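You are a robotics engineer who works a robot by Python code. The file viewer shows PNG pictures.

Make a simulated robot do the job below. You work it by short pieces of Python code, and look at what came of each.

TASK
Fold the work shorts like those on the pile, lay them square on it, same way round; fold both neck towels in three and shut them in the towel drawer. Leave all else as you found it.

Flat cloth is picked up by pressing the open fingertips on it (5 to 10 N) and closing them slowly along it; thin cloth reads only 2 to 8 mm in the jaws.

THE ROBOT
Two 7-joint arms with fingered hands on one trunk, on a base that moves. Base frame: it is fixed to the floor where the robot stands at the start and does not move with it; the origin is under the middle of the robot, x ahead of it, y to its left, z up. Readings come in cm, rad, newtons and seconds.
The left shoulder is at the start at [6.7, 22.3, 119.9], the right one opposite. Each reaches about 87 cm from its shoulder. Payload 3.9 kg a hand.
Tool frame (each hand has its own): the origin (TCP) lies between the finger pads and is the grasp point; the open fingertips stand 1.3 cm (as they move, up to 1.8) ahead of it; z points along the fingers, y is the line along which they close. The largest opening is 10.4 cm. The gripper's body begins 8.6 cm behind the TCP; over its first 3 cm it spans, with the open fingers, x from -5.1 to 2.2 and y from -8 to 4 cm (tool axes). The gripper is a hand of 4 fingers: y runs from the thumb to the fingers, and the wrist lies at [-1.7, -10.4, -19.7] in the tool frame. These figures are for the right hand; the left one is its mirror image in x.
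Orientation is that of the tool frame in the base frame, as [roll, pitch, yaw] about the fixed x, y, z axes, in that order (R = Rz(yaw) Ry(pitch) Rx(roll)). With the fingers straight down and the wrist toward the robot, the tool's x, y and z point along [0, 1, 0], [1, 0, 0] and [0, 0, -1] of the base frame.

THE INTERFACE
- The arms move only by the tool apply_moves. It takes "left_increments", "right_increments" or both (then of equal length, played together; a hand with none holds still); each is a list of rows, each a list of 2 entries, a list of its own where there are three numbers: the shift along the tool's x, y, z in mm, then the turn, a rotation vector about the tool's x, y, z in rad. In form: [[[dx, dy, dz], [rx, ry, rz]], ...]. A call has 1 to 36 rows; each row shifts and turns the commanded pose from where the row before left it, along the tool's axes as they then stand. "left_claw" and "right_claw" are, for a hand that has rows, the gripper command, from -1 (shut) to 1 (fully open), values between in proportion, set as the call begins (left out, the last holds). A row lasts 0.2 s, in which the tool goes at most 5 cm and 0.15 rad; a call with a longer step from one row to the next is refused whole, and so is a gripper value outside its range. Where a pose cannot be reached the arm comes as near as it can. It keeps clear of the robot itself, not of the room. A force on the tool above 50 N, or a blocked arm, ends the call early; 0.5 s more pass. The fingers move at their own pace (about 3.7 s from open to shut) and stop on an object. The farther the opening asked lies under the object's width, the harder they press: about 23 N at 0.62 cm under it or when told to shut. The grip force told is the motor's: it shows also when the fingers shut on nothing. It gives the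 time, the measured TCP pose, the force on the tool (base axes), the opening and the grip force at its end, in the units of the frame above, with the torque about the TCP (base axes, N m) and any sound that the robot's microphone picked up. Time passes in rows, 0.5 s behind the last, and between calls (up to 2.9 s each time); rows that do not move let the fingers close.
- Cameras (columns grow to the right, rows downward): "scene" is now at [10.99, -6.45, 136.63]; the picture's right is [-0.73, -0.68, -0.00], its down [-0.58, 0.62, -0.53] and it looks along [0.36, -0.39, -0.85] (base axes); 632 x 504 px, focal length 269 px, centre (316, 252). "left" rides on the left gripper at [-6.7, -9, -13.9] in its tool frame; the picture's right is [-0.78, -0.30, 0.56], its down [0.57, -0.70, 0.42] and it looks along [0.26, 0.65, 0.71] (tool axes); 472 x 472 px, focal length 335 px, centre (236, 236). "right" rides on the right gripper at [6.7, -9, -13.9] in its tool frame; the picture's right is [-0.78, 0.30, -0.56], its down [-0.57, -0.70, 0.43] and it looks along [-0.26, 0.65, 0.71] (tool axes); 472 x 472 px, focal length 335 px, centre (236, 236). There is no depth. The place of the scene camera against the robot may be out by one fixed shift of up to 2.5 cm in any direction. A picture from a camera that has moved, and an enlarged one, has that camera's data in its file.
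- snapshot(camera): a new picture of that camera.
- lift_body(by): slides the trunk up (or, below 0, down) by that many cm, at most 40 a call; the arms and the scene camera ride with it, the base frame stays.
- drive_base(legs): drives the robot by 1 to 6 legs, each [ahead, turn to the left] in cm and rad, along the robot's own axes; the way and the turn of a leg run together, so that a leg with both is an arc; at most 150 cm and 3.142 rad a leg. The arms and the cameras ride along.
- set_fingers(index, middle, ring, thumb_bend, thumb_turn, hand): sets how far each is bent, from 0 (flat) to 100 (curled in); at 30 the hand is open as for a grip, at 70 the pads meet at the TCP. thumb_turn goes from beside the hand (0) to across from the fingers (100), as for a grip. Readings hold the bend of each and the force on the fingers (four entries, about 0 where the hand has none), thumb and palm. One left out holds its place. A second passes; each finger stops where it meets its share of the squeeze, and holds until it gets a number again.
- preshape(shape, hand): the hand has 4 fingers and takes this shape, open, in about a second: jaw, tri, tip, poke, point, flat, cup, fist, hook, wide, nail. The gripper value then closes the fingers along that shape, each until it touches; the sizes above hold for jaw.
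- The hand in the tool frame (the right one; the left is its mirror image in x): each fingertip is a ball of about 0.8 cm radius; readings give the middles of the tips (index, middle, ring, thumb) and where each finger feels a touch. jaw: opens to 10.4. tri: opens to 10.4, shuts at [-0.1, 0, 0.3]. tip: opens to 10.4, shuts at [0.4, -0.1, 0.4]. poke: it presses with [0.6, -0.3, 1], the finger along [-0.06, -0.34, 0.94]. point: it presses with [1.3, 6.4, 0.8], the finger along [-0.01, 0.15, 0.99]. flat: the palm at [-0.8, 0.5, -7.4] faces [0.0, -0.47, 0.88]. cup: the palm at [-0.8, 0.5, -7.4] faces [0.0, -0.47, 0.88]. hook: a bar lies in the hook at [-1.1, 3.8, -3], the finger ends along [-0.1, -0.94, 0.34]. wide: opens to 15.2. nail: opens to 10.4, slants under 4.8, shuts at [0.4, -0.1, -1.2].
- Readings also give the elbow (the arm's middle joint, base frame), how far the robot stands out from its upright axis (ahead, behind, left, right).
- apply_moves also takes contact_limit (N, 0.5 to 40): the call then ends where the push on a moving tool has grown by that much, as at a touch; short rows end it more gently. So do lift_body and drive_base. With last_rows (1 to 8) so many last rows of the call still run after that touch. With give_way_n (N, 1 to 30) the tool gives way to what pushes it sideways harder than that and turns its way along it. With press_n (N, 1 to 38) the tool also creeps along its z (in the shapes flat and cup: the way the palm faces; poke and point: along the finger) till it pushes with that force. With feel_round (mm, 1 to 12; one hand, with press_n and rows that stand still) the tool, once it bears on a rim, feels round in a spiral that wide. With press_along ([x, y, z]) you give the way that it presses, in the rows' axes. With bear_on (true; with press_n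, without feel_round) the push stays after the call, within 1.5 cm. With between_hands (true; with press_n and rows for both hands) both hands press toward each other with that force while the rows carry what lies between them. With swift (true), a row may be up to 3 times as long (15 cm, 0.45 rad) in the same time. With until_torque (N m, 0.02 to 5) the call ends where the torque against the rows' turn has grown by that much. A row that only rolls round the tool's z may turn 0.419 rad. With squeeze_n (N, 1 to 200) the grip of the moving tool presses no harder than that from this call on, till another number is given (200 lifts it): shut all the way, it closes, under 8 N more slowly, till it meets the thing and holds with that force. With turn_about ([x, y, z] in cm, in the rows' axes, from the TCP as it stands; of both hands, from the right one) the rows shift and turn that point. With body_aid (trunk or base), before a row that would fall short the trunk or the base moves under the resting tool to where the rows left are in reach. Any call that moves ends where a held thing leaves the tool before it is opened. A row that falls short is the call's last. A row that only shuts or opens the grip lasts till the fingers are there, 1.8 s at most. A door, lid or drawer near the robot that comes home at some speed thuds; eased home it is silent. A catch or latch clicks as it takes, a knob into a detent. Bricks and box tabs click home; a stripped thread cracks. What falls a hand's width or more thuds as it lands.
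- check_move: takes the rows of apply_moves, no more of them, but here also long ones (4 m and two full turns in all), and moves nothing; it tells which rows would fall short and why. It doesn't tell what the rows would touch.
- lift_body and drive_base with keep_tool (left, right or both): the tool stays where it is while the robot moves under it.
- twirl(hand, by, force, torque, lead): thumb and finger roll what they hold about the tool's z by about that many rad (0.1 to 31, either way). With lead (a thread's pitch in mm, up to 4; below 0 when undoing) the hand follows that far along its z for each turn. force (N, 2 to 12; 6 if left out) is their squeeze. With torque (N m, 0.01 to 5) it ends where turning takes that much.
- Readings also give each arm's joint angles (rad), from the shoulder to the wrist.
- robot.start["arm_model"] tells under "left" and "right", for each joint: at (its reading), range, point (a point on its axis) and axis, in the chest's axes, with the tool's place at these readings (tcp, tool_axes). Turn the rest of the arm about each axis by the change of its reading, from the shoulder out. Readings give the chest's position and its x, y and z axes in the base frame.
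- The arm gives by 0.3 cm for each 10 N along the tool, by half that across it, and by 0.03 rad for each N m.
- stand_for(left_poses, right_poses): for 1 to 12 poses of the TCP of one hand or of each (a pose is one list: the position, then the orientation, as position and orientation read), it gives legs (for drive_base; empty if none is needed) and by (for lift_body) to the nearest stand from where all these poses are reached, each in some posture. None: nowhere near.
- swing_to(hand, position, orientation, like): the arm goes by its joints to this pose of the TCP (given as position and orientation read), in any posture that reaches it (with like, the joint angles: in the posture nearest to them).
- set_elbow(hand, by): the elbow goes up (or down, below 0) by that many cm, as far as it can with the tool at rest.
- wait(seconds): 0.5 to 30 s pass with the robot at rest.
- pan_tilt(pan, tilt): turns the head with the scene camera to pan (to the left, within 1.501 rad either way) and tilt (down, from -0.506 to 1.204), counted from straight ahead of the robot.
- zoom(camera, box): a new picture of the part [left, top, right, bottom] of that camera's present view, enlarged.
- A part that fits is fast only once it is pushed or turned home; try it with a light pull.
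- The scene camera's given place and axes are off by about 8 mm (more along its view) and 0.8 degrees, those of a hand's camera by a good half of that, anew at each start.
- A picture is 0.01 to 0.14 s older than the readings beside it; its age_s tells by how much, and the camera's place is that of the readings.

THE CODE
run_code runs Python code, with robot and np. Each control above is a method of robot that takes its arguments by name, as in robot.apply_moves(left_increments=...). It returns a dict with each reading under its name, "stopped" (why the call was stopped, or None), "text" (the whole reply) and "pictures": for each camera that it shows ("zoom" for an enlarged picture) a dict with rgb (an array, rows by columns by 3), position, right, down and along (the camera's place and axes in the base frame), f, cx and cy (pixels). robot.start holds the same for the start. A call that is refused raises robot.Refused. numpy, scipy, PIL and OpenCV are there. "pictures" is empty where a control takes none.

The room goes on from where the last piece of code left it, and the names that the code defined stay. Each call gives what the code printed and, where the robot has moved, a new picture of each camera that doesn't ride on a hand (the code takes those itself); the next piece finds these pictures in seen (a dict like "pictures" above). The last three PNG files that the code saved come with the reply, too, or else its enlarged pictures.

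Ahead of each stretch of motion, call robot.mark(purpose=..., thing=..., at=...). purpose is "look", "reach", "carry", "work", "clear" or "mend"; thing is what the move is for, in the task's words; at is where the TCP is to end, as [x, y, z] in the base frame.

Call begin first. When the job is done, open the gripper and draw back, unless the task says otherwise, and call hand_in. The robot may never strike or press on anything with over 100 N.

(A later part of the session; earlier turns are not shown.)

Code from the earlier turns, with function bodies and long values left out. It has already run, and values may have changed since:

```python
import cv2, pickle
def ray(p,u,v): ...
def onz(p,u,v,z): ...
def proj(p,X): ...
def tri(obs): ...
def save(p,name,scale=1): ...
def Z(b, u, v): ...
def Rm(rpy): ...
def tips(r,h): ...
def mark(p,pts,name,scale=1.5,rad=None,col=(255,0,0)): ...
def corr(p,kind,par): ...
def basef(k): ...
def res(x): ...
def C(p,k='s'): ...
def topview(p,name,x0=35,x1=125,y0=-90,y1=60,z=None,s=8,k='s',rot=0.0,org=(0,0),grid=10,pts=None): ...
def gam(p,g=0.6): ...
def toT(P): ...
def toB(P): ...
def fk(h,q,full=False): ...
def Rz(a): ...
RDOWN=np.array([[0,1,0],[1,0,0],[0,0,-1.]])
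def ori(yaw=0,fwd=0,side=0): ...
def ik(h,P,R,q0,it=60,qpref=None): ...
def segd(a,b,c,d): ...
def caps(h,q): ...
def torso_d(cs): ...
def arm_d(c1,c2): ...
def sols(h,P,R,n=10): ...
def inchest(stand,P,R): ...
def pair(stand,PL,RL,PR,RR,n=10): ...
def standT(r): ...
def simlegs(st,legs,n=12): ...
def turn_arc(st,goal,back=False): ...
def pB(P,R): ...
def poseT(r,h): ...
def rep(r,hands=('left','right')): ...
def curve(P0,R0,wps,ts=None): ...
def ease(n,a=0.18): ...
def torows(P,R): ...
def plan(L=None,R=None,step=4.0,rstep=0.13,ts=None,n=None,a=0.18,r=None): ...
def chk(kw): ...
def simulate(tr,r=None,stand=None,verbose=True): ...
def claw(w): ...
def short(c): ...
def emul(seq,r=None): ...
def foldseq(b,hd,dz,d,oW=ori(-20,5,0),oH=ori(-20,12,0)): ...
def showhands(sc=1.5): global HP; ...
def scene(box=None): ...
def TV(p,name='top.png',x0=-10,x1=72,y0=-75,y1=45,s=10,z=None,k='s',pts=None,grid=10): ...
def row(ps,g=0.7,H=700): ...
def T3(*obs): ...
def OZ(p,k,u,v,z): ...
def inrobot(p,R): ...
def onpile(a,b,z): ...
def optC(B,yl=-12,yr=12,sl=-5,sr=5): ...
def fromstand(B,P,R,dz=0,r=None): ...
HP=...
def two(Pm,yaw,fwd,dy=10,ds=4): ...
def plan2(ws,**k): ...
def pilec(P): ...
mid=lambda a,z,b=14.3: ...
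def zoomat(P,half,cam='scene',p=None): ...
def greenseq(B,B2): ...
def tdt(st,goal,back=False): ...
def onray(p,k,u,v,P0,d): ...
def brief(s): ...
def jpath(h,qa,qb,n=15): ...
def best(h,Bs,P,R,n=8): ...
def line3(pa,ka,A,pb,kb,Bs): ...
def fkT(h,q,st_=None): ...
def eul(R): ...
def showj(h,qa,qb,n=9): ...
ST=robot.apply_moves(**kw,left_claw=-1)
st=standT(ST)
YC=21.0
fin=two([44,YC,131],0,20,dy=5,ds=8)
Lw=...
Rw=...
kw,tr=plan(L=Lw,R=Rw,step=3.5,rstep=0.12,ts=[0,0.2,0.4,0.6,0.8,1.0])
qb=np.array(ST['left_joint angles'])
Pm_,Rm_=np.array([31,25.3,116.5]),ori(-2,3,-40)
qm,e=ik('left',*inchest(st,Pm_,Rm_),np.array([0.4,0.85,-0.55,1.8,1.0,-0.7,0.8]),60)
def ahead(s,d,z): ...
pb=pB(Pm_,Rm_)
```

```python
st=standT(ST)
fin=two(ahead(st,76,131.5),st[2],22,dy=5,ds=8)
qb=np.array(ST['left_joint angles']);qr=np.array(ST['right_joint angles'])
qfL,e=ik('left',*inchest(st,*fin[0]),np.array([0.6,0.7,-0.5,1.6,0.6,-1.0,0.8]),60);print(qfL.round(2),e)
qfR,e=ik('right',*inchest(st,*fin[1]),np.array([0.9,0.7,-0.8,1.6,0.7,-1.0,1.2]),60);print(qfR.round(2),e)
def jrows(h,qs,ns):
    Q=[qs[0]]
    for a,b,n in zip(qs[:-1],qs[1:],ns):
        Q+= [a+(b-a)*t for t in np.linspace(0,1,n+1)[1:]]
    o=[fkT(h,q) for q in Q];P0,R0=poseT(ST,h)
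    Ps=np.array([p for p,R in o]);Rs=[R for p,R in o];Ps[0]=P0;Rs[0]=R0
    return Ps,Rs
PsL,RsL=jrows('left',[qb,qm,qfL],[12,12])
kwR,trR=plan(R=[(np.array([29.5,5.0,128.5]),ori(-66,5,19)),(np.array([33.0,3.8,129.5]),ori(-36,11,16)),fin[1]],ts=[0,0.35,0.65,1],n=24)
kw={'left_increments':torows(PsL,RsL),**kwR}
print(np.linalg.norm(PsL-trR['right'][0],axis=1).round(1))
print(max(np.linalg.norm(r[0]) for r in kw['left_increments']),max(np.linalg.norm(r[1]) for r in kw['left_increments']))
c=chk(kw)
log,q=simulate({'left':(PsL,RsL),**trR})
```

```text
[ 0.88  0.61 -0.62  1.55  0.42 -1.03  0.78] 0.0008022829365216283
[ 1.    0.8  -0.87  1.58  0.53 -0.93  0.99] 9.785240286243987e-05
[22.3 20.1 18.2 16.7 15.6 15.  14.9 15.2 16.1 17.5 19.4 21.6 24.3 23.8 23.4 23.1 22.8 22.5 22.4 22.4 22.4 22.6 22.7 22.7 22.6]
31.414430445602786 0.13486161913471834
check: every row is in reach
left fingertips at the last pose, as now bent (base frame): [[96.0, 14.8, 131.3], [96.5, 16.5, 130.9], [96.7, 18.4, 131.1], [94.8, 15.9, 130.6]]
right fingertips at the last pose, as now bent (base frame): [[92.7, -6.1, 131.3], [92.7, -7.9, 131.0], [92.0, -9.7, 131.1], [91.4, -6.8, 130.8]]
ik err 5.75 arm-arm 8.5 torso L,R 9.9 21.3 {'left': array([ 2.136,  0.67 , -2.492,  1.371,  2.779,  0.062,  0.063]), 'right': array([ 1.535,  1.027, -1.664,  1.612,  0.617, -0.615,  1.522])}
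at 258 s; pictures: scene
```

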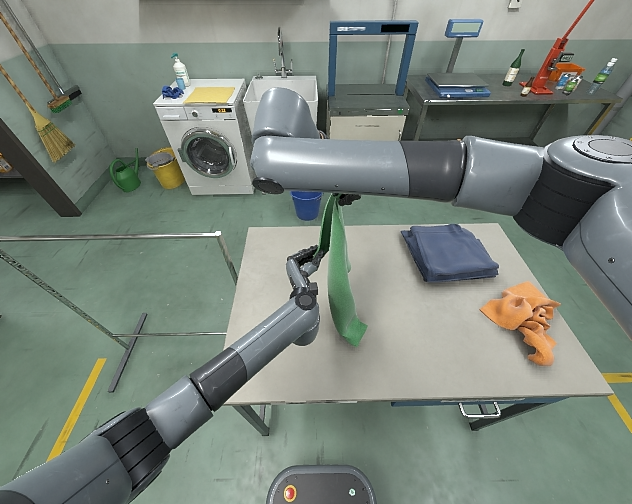

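```python
PsL,RsL=jrows('left',[qb,qm,qfL],[13,11])
kwR,trR=plan(R=[(np.array([29.5,6.0,128.3]),ori(-68,5,19)),(np.array([32.5,5.8,129.0]),ori(-42,10,16)),fin[1]],ts=[0,0.33,0.6,1],n=24)
kw={'left_increments':torows(PsL,RsL),**kwR}
print(np.linalg.norm(PsL-trR['right'][0],axis=1).round(1))
print([round(float(np.linalg.norm(r[1])),2) for r in kw['left_increments']])
ext=[fin]+[two(ahead(st,d,zz),st[2],f,5,8) for d,zz,f in [(70,122,22),(62,113,20),(56,105,15),(50,97,10),(55,90,0),(59,84,-5)]]
kx={'left_increments':kw['left_increments']+torows([w[0][0] for w in ext],[w[0][1] for w in ext]),'right_increments':kw['right_increments']+torows([w[1][0] for w in ext],[w[1][1] for w in ext])}
c=robot.check_move(**kx);print(c['text'][:700]);print([k for k in c.keys()])
```

```text
[22.3 20.2 18.5 17.  15.8 15.  14.6 14.6 15.  15.9 17.1 18.7 20.7 23.  22.4 21.9 21.5 21.3 21.3 21.4 21.7 22.1 22.4 22.6 22.6]
[0.12, 0.12, 0.11, 0.11, 0.11, 0.11, 0.11, 0.11, 0.11, 0.11, 0.12, 0.12, 0.12, 0.06, 0.06, 0.06, 0.06, 0.06, 0.06, 0.06, 0.06, 0.06, 0.06, 0.06]
left hand would fall short: row 21, 22, 23, 24, 25, 26, 27, 28, 29, 30 (row 21: joint 3, 5 at its end (1 is at the shoulder); short by 1.7 cm and 0.07 rad; another posture of the arm reaches the last pose; with body_aid the robot looks for a place from which the rows are in reach)
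left fingertips at the last pose, as now bent (base frame): [[79.1, 17.5, 83.7], [79.4, 19.2, 83.3], [79.6, 21.1, 83.5], [77.7, 18.7, 83.7]]
right fingertips at the last pose, as now bent (base frame): [[75.7, -3.1, 83.7], [75.5, -4.9, 83.2], [74.8, -6.7, 83.5], [74.3, -3.8, 83.7]]
['stopped', 'text', 'left hand would fall short', 'left fingertips at the last pose, as now bent (base frame)', 'right fingertips at the last pose, as now bent (base frame)', 'pictures']
at 258 s; pictures: scene
```

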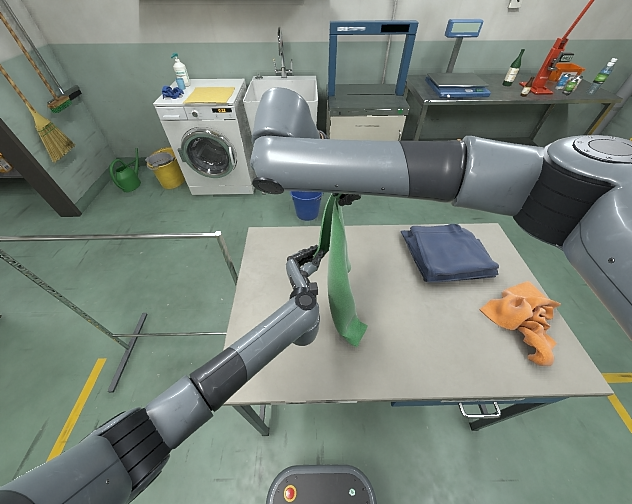

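```python
import time
def runik(h,Ps,Rs,q0,st_=None):
    s=standT(ST) if st_ is None else st_
    Q=[q0];E=[]
    for P,R in zip(Ps[1:],Rs[1:]):
        q,e=ik(h,*inchest(s,P,R),Q[-1],12);Q.append(q);E.append(e)
    return np.array(Q),np.array(E)
res=[];t0=time.time()
rg=np.random.default_rng(1)
while time.time()-t0<40 and len(res)<400:
    w1=(np.array([rg.uniform(29,34),rg.uniform(13,19),rg.uniform(107,112)]),(rg.uniform(10,40),rg.uniform(-10,15),rg.uniform(-105,-80)))
    w2=(np.array([rg.uniform(31,37),rg.uniform(17,23),rg.uniform(112,120)]),(rg.uniform(-5,25),rg.uniform(-5,20),rg.uniform(-75,-45)))
    kwL,trL=plan(L=[(w1[0],ori(*w1[1])),(w2[0],ori(*w2[1])),fin[0]],n=22,ts=[0,0.28,0.58,1])
    Q,E=runik('left',*trL['left'],qb)
    if Q[-1,5]<-0.3 and E.max()<0.3:
        td=min(torso_d(caps('left',q)) for q in Q[::3])
        res.append((np.abs(np.diff(Q,axis=0)).max(),td,w1,w2,Q[-1]))
res.sort(key=lambda r:r[0]);print(len(res))
for r in res[:10]: print(round(r[0],2),round(r[1],1),r[2][0].round(1),np.round(r[2][1]),r[3][0].round(1),np.round(r[3][1]),r[4].round(2))
```

```text
400
0.2 7.8 [ 30.5  15.8 109.2] [ 28.   7. -92.] [ 35.5  22.4 115.7] [ -4.  14. -61.] [ 1.18  0.93 -1.15  1.6   0.59 -0.81  1.18]
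0.21 7.8 [ 31.4  17.3 107.1] [ 27.  10. -93.] [ 35.3  22.1 115.3] [ -3.   0. -74.] [ 1.5   1.02 -1.61  1.61  0.62 -0.64  1.48]
0.21 7.8 [ 30.6  13.6 111.5] [  33.    2. -104.] [ 32.6  22.  115.8] [ -4.   7. -67.] [ 1.24  0.96 -1.24  1.6   0.6  -0.78  1.24]
0.22 7.8 [ 29.7  18.3 108.7] [ 27.  13. -92.] [ 33.8  20.7 119. ] [ -2.  12. -65.] [ 1.13  0.9  -1.08  1.6   0.58 -0.84  1.13]
0.22 7.8 [ 30.6  15.9 109.3] [  36.   13. -101.] [ 36.1  19.1 115.5] [ -3.  13. -58.] [ 1.09  0.87 -1.01  1.59  0.56 -0.87  1.09]
0.23 7.8 [ 29.9  18.9 109.9] [  33.   -0. -100.] [ 33.   21.2 115.3] [ -5.   9. -60.] [ 1.18  0.93 -1.15  1.6   0.59 -0.81  1.18]
0.24 7.8 [ 30.1  14.  108. ] [ 22.   7. -96.] [ 36.8  21.6 119.1] [ -2.   2. -71.] [ 1.6   1.03 -1.76  1.61  0.61 -0.58  1.59]
0.24 7.8 [ 29.1  18.9 107.1] [ 24.   4. -92.] [ 33.5  17.2 117.2] [ -3.   4. -72.] [ 1.27  0.98 -1.29  1.61  0.61 -0.76  1.28]
0.24 7.8 [ 32.7  16.8 111.4] [ 22.  11. -85.] [ 34.   21.1 115. ] [ -4.  10. -66.] [ 1.17  0.93 -1.14  1.6   0.59 -0.82  1.18]
0.24 7.8 [ 32.2  18.3 110.2] [  32.   -7. -105.] [ 31.5  22.1 112.3] [ -2.  -2. -73.] [ 1.27  0.97 -1.28  1.61  0.61 -0.76  1.27]
at 258 s; pictures: none, as the robot has not moved
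```

```python
Lw=[(np.array([30.5,15.6,109.6]),ori(28,7,-95)),(np.array([34.8,21.0,116.5]),ori(-3,12,-62)),fin[0]]
Rw=[(np.array([30.0,6.3,128.0]),ori(-68,5,19)),(np.array([34.0,4.0,129.0]),ori(-36,11,15)),fin[1]]
kw,tr=plan(L=Lw,R=Rw,ts=[0,0.28,0.58,1],step=3.5,rstep=0.125)
print(len(kw['left_increments']),np.linalg.norm(tr['left'][0]-tr['right'][0],axis=1).round(1))
kx={'left_increments':kw['left_increments']+torows([w[0][0] for w in ext],[w[0][1] for w in ext]),'right_increments':kw['right_increments']+torows([w[1][0] for w in ext],[w[1][1] for w in ext])}
c=robot.check_move(**kx);print(c['text'][:500])
log,q=simulate(tr)
```

```text
22 [22.3 22.2 22.1 21.8 21.4 21.1 20.8 20.5 20.5 20.6 20.8 21.  21.2 21.  20.9 20.8 20.8 21.  21.2 21.5 22.  22.3 22.6]
every row is in reach
left fingertips at the last pose, as now bent (base frame): [[79.1, 17.5, 83.7], [79.4, 19.2, 83.3], [79.6, 21.0, 83.4], [77.7, 18.6, 83.7]]
right fingertips at the last pose, as now bent (base frame): [[75.6, -3.1, 83.7], [75.4, -4.9, 83.2], [74.8, -6.7, 83.5], [74.3, -3.8, 83.7]]
ik err 0.03 arm-arm 8.5 torso L,R 8.2 21.3 {'left': array([ 1.15 ,  0.916, -1.11 ,  1.597,  0.585, -0.831,  1.157]), 'right': array([ 1.538,  1.028, -1.669,  1.613,  0.616, -0.614,  1.526])}
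at 258 s; pictures: scene
```

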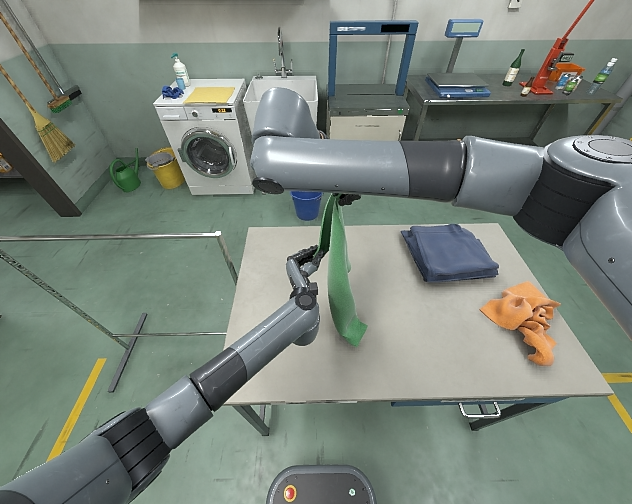

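```python
robot.mark(purpose='work',thing='green neck towel: spread it between both hands',at=[float(x) for x in toB(fin[0][0])])
ST=robot.apply_moves(**kw)
rep(ST);showhands()
save(scene([200,110,440,390]),'a.png',1.5)
```

```text
t 263.0 stopped: None stand [-34.162  12.085  -1.232 145.54 ]
  left P [ 42.    21.73 131.5 ] z [ 0.36 -0.15 -0.92] y [ 0.92 -0.1   0.37] F [-0.1 -4.5 -0.3] w 0.0 gf 23.2 ff [0.0, 0.0, 0.1, 0.0, 0.0, 0.0]
      q [1.157, 0.923, -1.122, 1.602, 0.586, -0.827, 1.171] elbow [ -1.   50.  142.6]
  right P [ 41.5   -0.72 131.51] z [ 0.36  0.13 -0.92] y [0.93 0.07 0.37] F [-0.3  3.9 -0.5] w 0.0 gf 22.7 ff [0.1, 0.0, 0.0, 0.1, 0.1, 0.0]
      q [1.487, 1.023, -1.592, 1.614, 0.635, -0.646, 1.464] elbow [ -2.4 -27.1 150.4]
  > left joints allow a turn about the tool's z of: [0.524, -1.92]
  > right joints allow a turn about the tool's z of: [1.92, -0.524]
at 264 s; pictures: scene, hands.png, a.png
```

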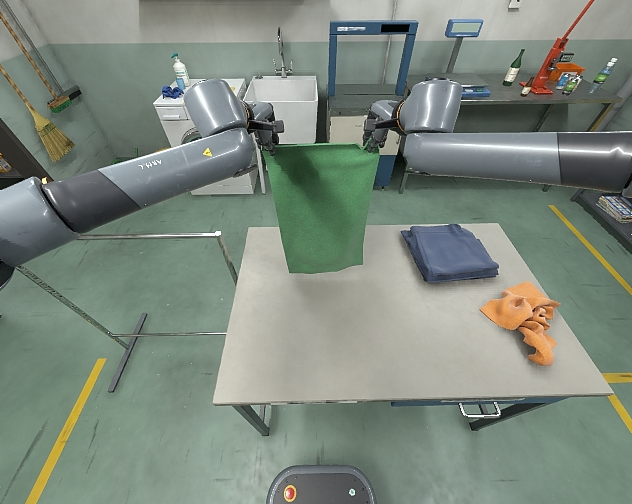

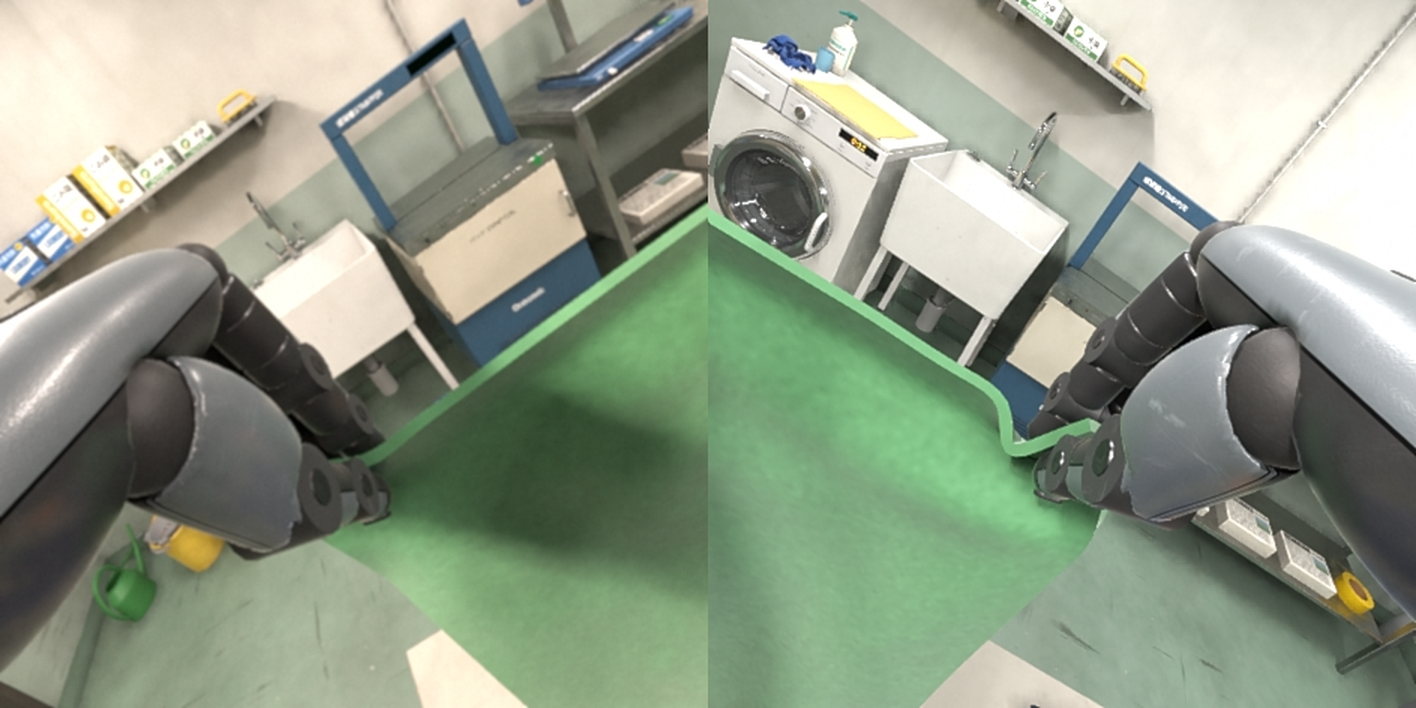

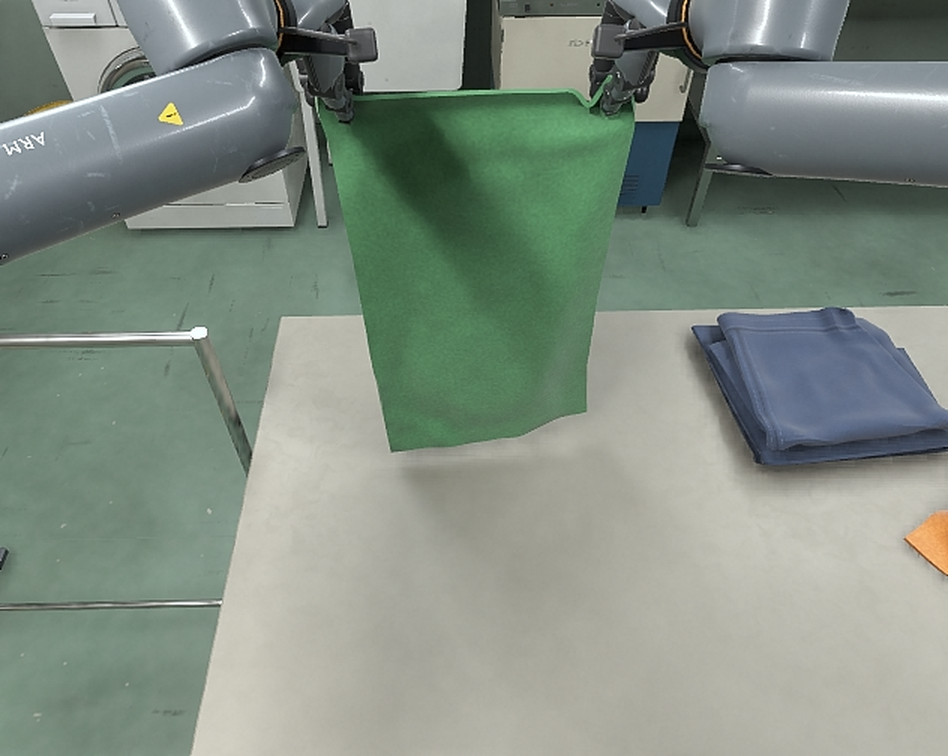

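```python
z=scene([200,110,440,390]);print(z['rgb'].shape)
def onX(p,k,u,v,X):
    a=toT(onz(C(p,k),u,v,80));c=toT(C(p,k)['position']);t=(X-c[0])/(a[0]-c[0]);return (c+(a-c)*t).round(1)
save(z,'a.png',1.5)
im=z['rgb'].astype(int);m=(im[...,1]>im[...,0]+25)&(im[...,1]>im[...,2]+20)
from scipy import ndimage as ndi
lab,n=ndi.label(m);m=lab==lab[150,315]
ys,xs=np.nonzero(m)
for nm,sc in (('bl',ys-xs),('br',ys+xs),('tl',-ys-xs),('tr',xs-ys)):
    i=np.argmax(sc);print(nm,xs[i],ys[i],[onX(z,'s',xs[i],ys[i],X) for X in (41,43,46)])
```

```text
(504, 632, 3)
bl 261 295 [array([41. , 21.5, 83. ]), array([43. , 21.8, 80.3]), array([46. , 22.2, 76.3])]
br 394 283 [array([41. , -5.4, 85.8]), array([43. , -6. , 83.3]), array([46. , -6.9, 79.4])]
tl 213 70 [array([ 41. ,  23.9, 131.4]), array([ 43. ,  24.2, 130.4]), array([ 46. ,  24.8, 128.8])]
tr 407 50 [array([ 41. ,  -0.9, 133.6]), array([ 43. ,  -1.3, 132.6]), array([ 46. ,  -2.1, 131.2])]
at 267 s; pictures: a.png
```

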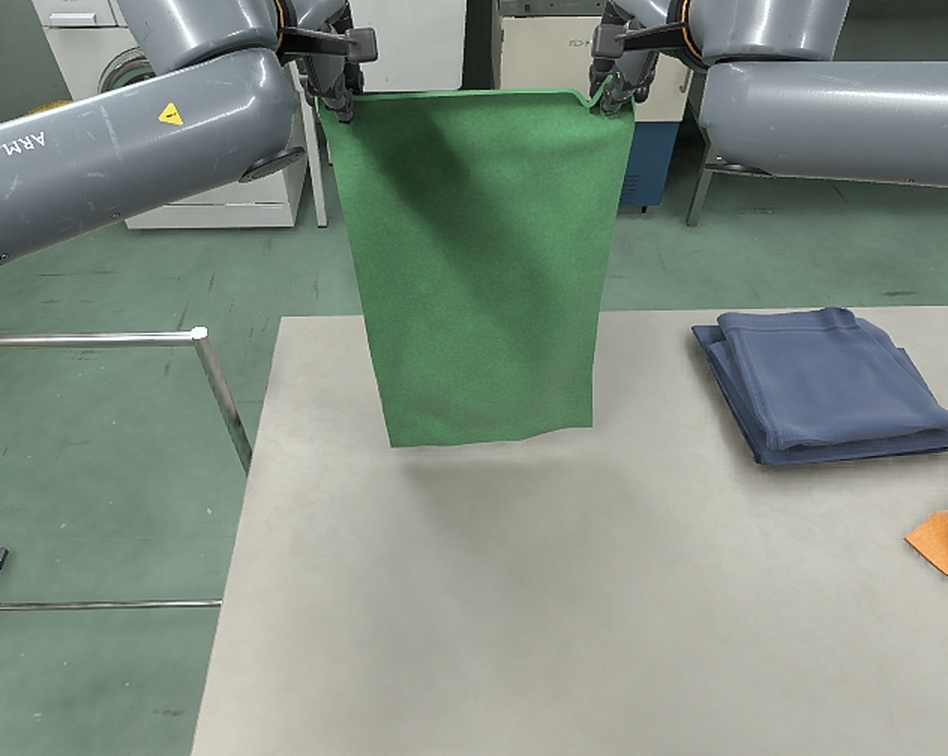

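```python
robot.mark(purpose='carry',thing='green neck towel',at=[float(x) for x in toB([40,33,131.5])])
ST=robot.drive_base(legs=[[0.0,float(np.radians(9.0))]])
rep(ST)
st=standT(ST)
def twoX(d,z,fwd,gap=21.8,dzr=-0.8,sl=6,sr=20,dy=5,off=0.0,s=None):
    s=standT(ST) if s is None else s
    a=np.radians(s[2]);u=np.array([np.cos(a),np.sin(a),0]);v=np.array([-u[1],u[0],0])
    Pm=np.array([s[0],s[1],z])+u*d+v*off
    E=lambda y,sd:ori(s[2],fwd,0)@RDOWN.T@ori(y,0,sd)
    return (Pm+v*gap/2,E(-dy,-sl)),(Pm-v*gap/2+[0,0,dzr],E(dy,sr))
ws=[twoX(84,130.5,32),twoX(80,127,32),twoX(72,122,30),twoX(58,109.5,25,dzr=-0.4),twoX(44,96,15,dzr=0)]
k1,t1=plan2(ws[:1],step=2.5)
kw,tr=plan2(ws,step=3.0)
print(len(k1['left_increments']),len(kw['left_increments']));c=chk(kw);log,q=simulate(tr)
```

```text
t 268.7 stopped: None stand [-34.189  12.405   7.647 145.53 ]
  left P [ 39.59  33.68 131.47] z [ 0.38 -0.1  -0.92] y [0.93 0.04 0.37] F [ 0.5 -4.  -0.3] w 0.0 gf 22.9 ff [0.0, 0.1, 0.0, 0.0, 0.0, 0.0]
      q [1.155, 0.923, -1.121, 1.6, 0.586, -0.826, 1.169] elbow [ -7.3  54.6 142.5]
  right P [ 42.55  11.41 131.5 ] z [ 0.33  0.18 -0.92] y [0.91 0.21 0.37] F [-0.1  4.2 -0.3] w 0.0 gf 22.4 ff [0.0, 0.0, 0.0, 0.1, 0.0, 0.0]
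      q [1.485, 1.023, -1.588, 1.613, 0.634, -0.644, 1.463] elbow [  3.3 -21.8 150.3]
4 27
check: every row is in reach
left fingertips at the last pose, as now bent (base frame): [[63.5, 26.6, 95.7], [63.6, 28.4, 95.5], [63.5, 30.3, 95.7], [62.0, 27.5, 95.3]]
right fingertips at the last pose, as now bent (base frame): [[63.3, 6.4, 96.0], [63.7, 4.8, 95.3], [63.4, 2.9, 95.1], [62.2, 5.5, 95.4]]
ik err 0.03 arm-arm 8.6 torso L,R 9.9 12.0 {'left': array([ 0.205,  0.894, -1.272,  1.854, -0.614, -0.845,  1.792]), 'right': array([ 0.047,  0.908, -1.065,  1.782, -0.766, -0.464,  1.98 ])}
at 269 s; pictures: scene
```

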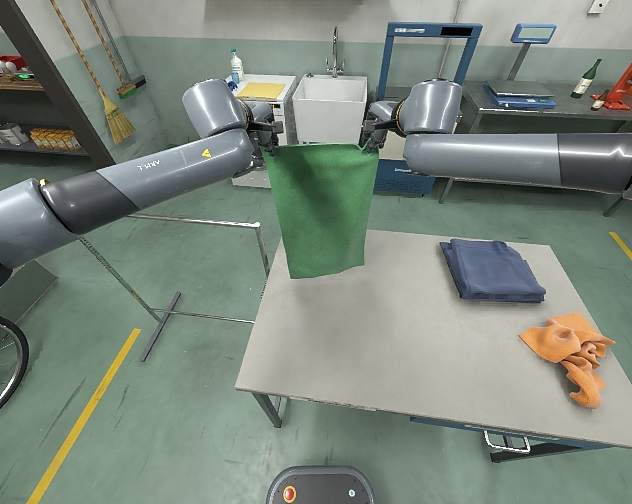

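```python
robot.mark(purpose='work',thing='green neck towel: lay it out flat',at=[float(x) for x in toB(twoX(44,96,15)[0][0])])
k1,t1=plan2([twoX(85,131.3,33)],n=7,a=0.3)
print(short(robot.check_move(**k1)))
ST=robot.apply_moves(**k1)
ws=[twoX(81,128.3,33),twoX(72.5,122.3,30),twoX(58,109.5,25,dzr=-0.4),twoX(44,96,15,dzr=0)]
kw,tr=plan2(ws,step=2.8);c=robot.check_move(**kw);print(len(kw['left_increments']),short(c))
if 'every row' in c['text']:
    ST=robot.apply_moves(**kw)
rep(ST);showhands()
z=scene([200,170,440,400]);save(z,'a.png',1.5)
TV(z,'top.png',x0=-2,x1=60,y0=-8,y1=45,s=14,grid=5)
```

```text
every row is in reach
22 every row is in reach
t 276.7 stopped: None stand [-34.232  12.075   7.664 145.51 ]
  left P [ 7.86 28.8  96.06] z [ 0.26 -0.07 -0.96] y [0.97 0.05 0.25] F [-0.5 -0.9 -0.4] w 0.0 gf 22.4 ff [0.0, 0.0, 0.1, 0.0, 0.1, 0.0]
      q [0.197, 0.894, -1.264, 1.861, -0.609, -0.848, 1.782] elbow [-26.8  56.3 125.9]
  right P [10.64  7.27 96.12] z [ 0.16  0.37 -0.91] y [0.94 0.21 0.26] F [ 0.1  1.  -0.2] w 0.0 gf 23.0 ff [0.1, 0.0, 0.1, 0.0, 0.1, 0.1]
      q [0.054, 0.916, -1.075, 1.791, -0.764, -0.471, 1.99] elbow [-18.6 -29.8 125.9]
  > left joints allow a turn about the tool's z of: [6.109, -2.269]
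  > right joints allow a turn about the tool's z of: [2.618, -5.76]
at 277 s; pictures: scene, hands.png, a.png, top.png
```

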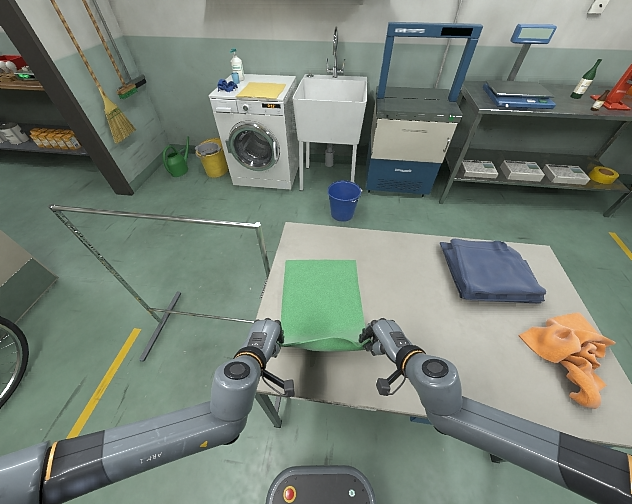

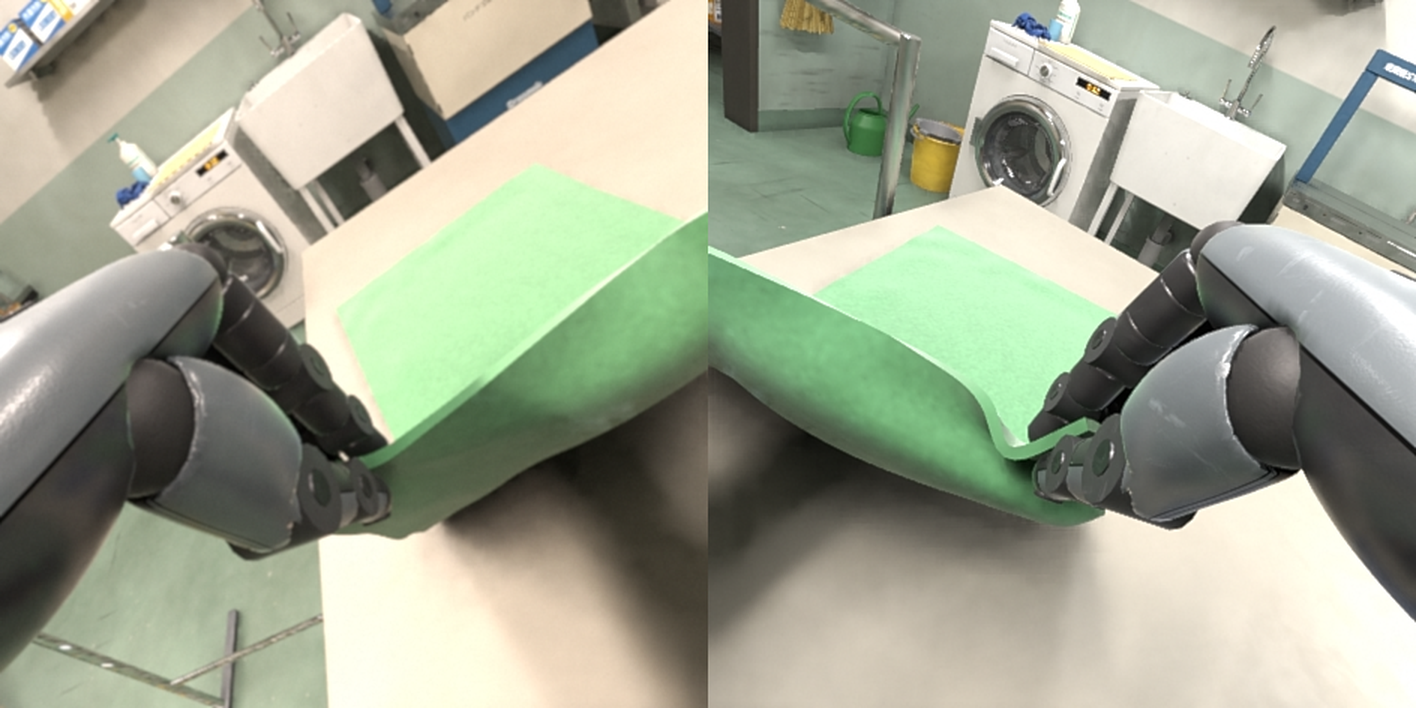

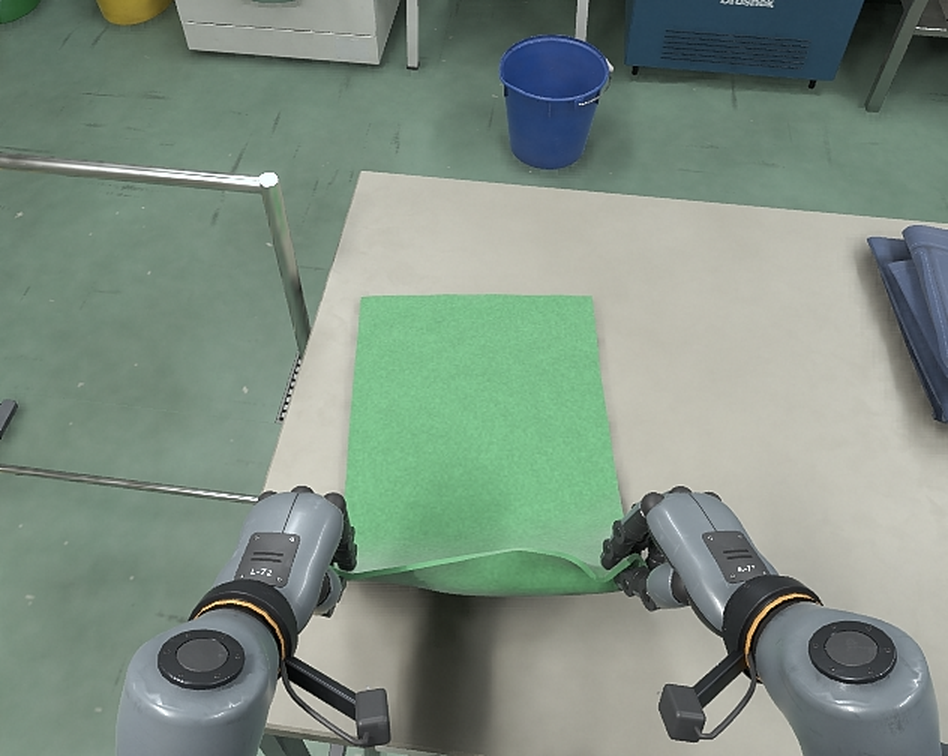

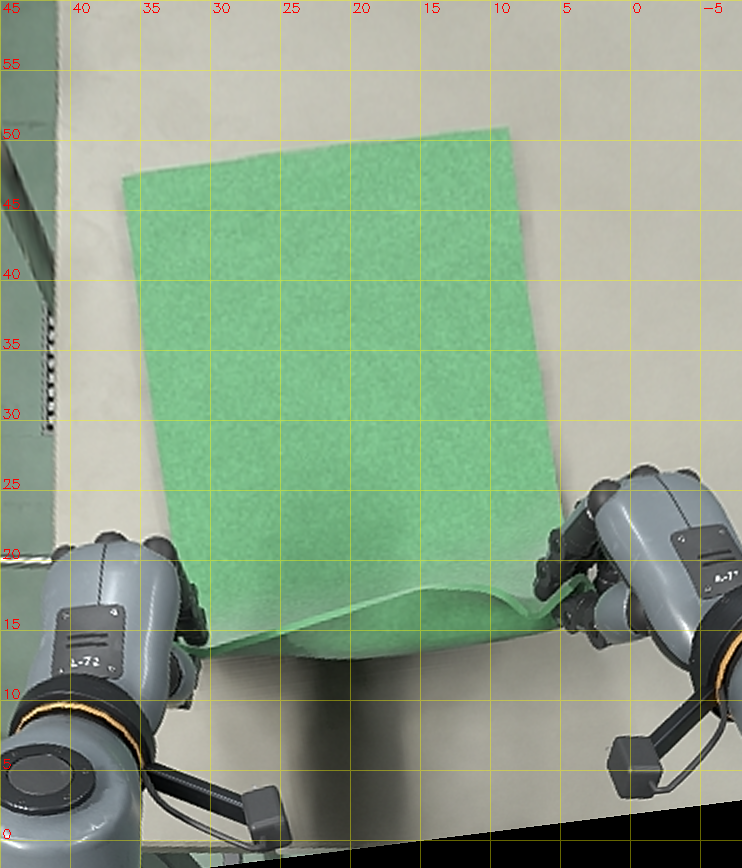

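```python
robot.mark(purpose='work',thing='green neck towel: fold the near third over',at=[float(x) for x in toB([27,31,82.6])])
ST=robot.drive_base(legs=[[9.0,0.0]])
ST=robot.lift_body(by=-4.0)
rep(ST);showhands()
z=scene([200,190,440,420]);save(z,'a.png',1.5)
def blob(z,col='green',seed=None):
    im=z['rgb'].astype(int)
    if col=='green': m=(im[...,1]>im[...,0]+35)&(im[...,1]>im[...,2]+28)
    else: m=(im[...,0]>im[...,2]+60)&(im[...,0]>im[...,1]+25)
    m=ndi.binary_opening(m,iterations=1);lab,n=ndi.label(m)
    if seed is None: k=np.argmax(np.bincount(lab.ravel())[1:])+1
    else:
        u,v=proj(C(z,'s'),toB(seed));k=lab[int(v),int(u)]
    return ndi.binary_fill_holes(lab==k)
def outline(z,col='green',zz=80.2,seed=None,k='s'):
    m=blob(z,col,seed);cs,_=cv2.findContours(m.astype(np.uint8),cv2.RETR_EXTERNAL,cv2.CHAIN_APPROX_NONE);c=max(cs,key=len)[:,0]
    cam=C(z,k);return np.array([toT(onz(cam,u+.5,v+.5,zz)) for u,v in c[::2]])
def torobot(P,s=None):
    s=standT(ST) if s is None else s
    a=np.radians(s[2]);D=np.atleast_2d(P)[:,:2]-s[:2];return np.c_[D@[np.cos(a),np.sin(a)],D@[-np.sin(a),np.cos(a)]]
O=torobot(outline(z,seed=[35,21,80.2]))
print('far L',O[np.argmax(O[:,0]+O[:,1])].round(1),'far R',O[np.argmax(O[:,0]-O[:,1])].round(1))
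for d in (70,65,60,55,50):
    s_=O[np.abs(O[:,0]-d)<0.6]
    if len(s_): print(d,s_[:,1].min().round(1),s_[:,1].max().round(1))
```

```text
t 280.4 stopped: None stand [-25.432  13.268   7.658 141.42 ]
  left P [16.69 29.97 92.14] z [ 0.26 -0.07 -0.96] y [0.97 0.05 0.26] F [-0.3 -1.  -0.2] w 0.0 gf 23.1 ff [0.0, 0.0, 0.0, 0.1, 0.1, 0.0]
      q [0.197, 0.895, -1.264, 1.866, -0.606, -0.85, 1.778] elbow [-17.9  57.5 121.8]
  right P [19.42  8.46 92.23] z [ 0.16  0.37 -0.91] y [0.94 0.21 0.26] F [ 0.   0.6 -0.1] w 0.0 gf 22.9 ff [0.0, 0.0, 0.0, 0.0, 0.1, 0.0]
      q [0.056, 0.92, -1.079, 1.798, -0.759, -0.475, 1.986] elbow [ -9.8 -28.7 121.9]
far L [75.  12.8] far R [ 74.5 -14.6]
70 -14.6 13.0
65 -14.5 13.1
60 -14.6 13.1
55 -14.7 12.3
50 -11.7 10.8
at 281 s; pictures: scene, hands.png, a.png
```

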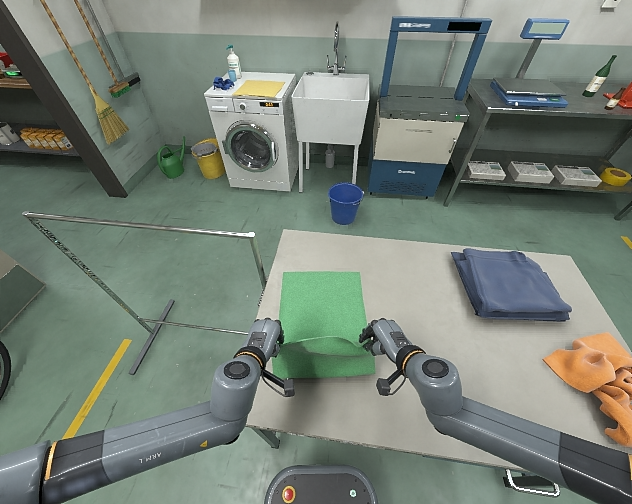

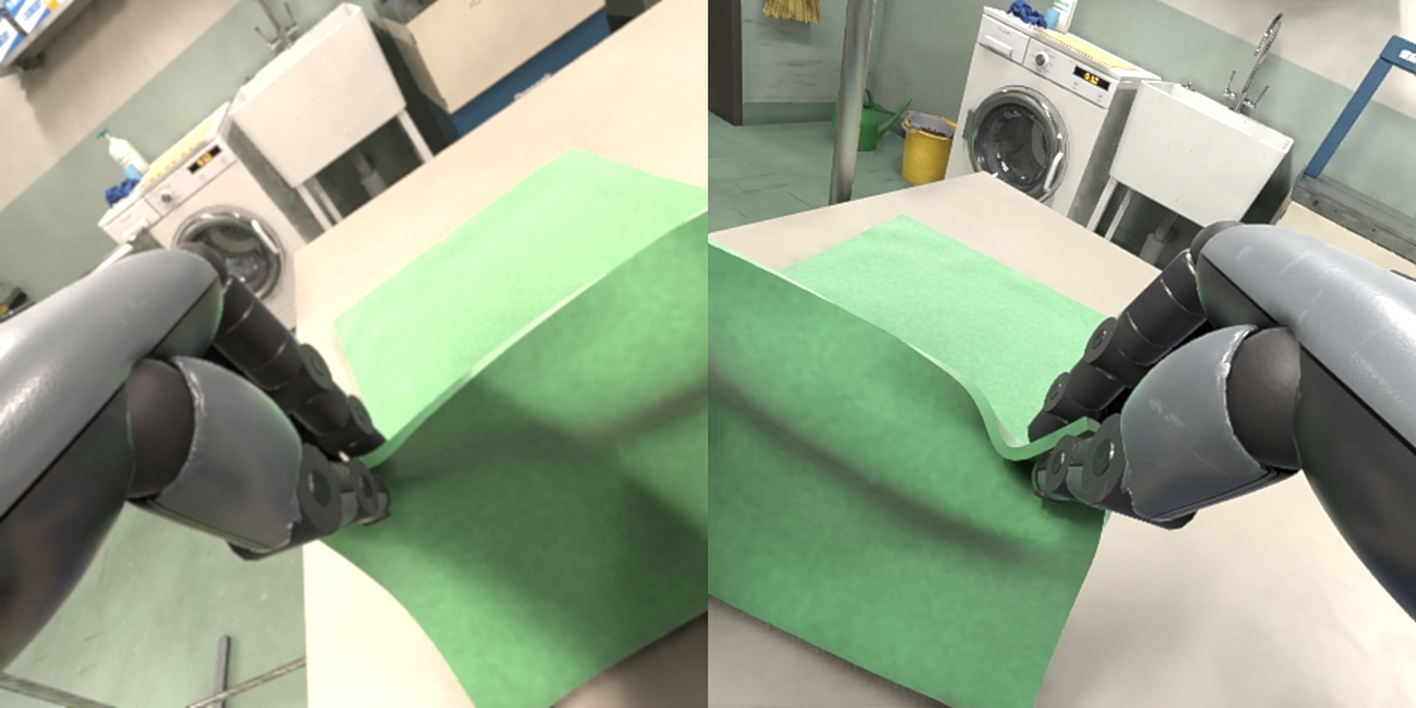

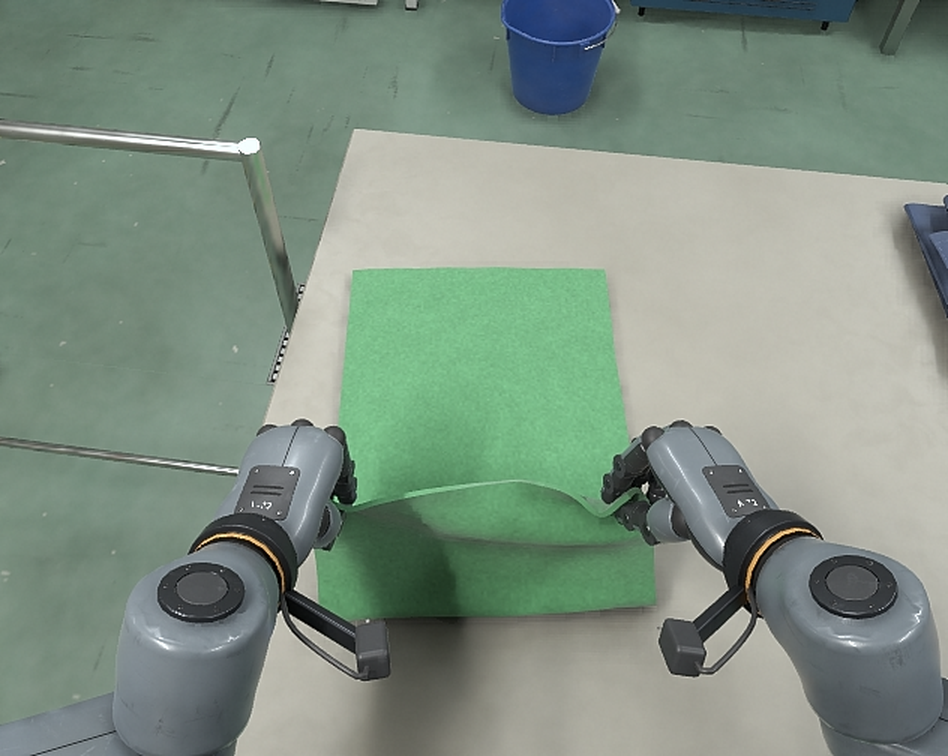

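```python
for u,v in [(320,617),(655,605),(485,613)]:
    print([torobot(OZ(z,'s',u/1.5,v/1.5,zz)).round(1) for zz in (80.2,81.5)])
# side edges in 3D
A=np.array([(330,542),(400,595),(445,655),(472,705)])/1.5
Bs=np.array([(322,548),(317,575),(318,600),(320,617)])/1.5
for o in line3(HP['l'],'l',A,z,'s',Bs): print('L',torobot(o[0]).round(1),o[0][2],o[1])
A=np.array([(1105-708,530),(1075-708,600),(1045-708,665),(1033-708,703)])/1.5
Bs=np.array([(650,520),(653,545),(655,575),(655,605)])/1.5
for o in line3(HP['r'],'r',A,z,'s',Bs): print('R',torobot(o[0]).round(1),o[0][2],o[1])
print(torobot(poseT(ST,'left')[0]),torobot(poseT(ST,'right')[0]))
```

```text
[array([[38.9, 13.2]]), array([[38.5, 12.9]])]
[array([[ 39.6, -14.9]]), array([[ 39.2, -14.6]])]
[array([[39.1, -0.6]]), array([[38.7, -0.6]])]
L [[39.3 11.2]] 94.8 0.05
L [[41.2 12.3]] 88.2 0.0
L [[41.2 13.3]] 82.7 0.01
L [[39.1 12.9]] 82.8 0.0
R [[ 35. -11.]] 100.0 0.0
R [[ 34.7 -11.2]] 98.9 0.0
R [[ 34.2 -11.1]] 98.6 0.0
R [[ 35.  -11.7]] 95.6 0.01
[[43.97  10.943]] [[ 43.813 -10.74 ]]
at 281 s; pictures: none, as the robot has not moved
```

```python
def dofs(w,dl=0,dr=0,zl=0,zr=0):
    s=standT(ST);a=np.radians(s[2]);u=np.array([np.cos(a),np.sin(a),0])
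    return (w[0][0]+u*dl+[0,0,zl],w[0][1]),(w[1][0]+u*dr+[0,0,zr],w[1][1])
w1=twoX(49.8,88.3,-5,gap=22.1,dzr=0.2,sl=4,sr=17,dy=2,off=-0.2)
w2=dofs(twoX(54.3,82.8,-22,gap=22.3,dzr=0.4,sl=3,sr=14,dy=0,off=-0.35),dr=-0.4)
kw,tr=plan2([w1,w2],step=2.0,rstep=0.09);c=chk(kw);print(len(kw['left_increments']))
if 'every row' in c['text']:
    ST=robot.apply_moves(**kw)
    rep(ST);showhands();print(toT(tips(ST,'left')).round(1),toT(tips(ST,'right')).round(1))
    z=scene([200,190,440,420]);save(z,'a.png',1.5)
```

```text
check: every row is in reach
left fingertips at the last pose, as now bent (base frame): [[82.5, 26.3, 82.2], [82.2, 28.1, 82.1], [82.3, 29.9, 82.4], [81.0, 27.0, 82.8]]
right fingertips at the last pose, as now bent (base frame): [[82.1, 5.5, 82.7], [81.9, 3.8, 82.1], [81.4, 1.9, 82.4], [80.8, 4.6, 83.0]]
10
t 283.3 stopped: None stand [-25.344  13.291   7.658 141.59 ]
  left P [26.98 31.21 82.7 ] z [-0.37 -0.11 -0.92] y [ 0.92  0.12 -0.38] F [-0.  -1.8 -0.6] w 0.0 gf 22.9 ff [0.0, 0.0, 0.0, 0.0, 0.0, 0.0]
      q [0.716, 0.513, -1.354, 1.183, 0.738, -0.846, 1.086] elbow [ -2.1  48.3 122.6]
  right P [29.56  9.09 83.06] z [-0.4   0.19 -0.9 ] y [ 0.92  0.13 -0.38] F [-0.  1.  0.] w 0.0 gf 23.1 ff [0.1, 0.1, 0.1, 0.0, 0.0, 0.0]
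      q [0.871, 0.654, -1.658, 1.272, 0.942, -0.534, 1.283] elbow [  8.8 -16.8 126.9]
  > left joints allow a turn about the tool's z of: [0.524, -1.047]
  > right joints allow a turn about the tool's z of: [1.222, -0.175]
[[27.2 30.5 82.3]
 [26.8 32.2 82.2]
 [26.4 34.  82.4]
 [25.6 31.1 82.8]] [[29.7  9.9 82.7]
 [29.7  8.2 82.1]
 [29.6  6.3 82.3]
 [28.7  8.9 82.9]]
at 283 s; pictures: scene, hands.png, a.png
```

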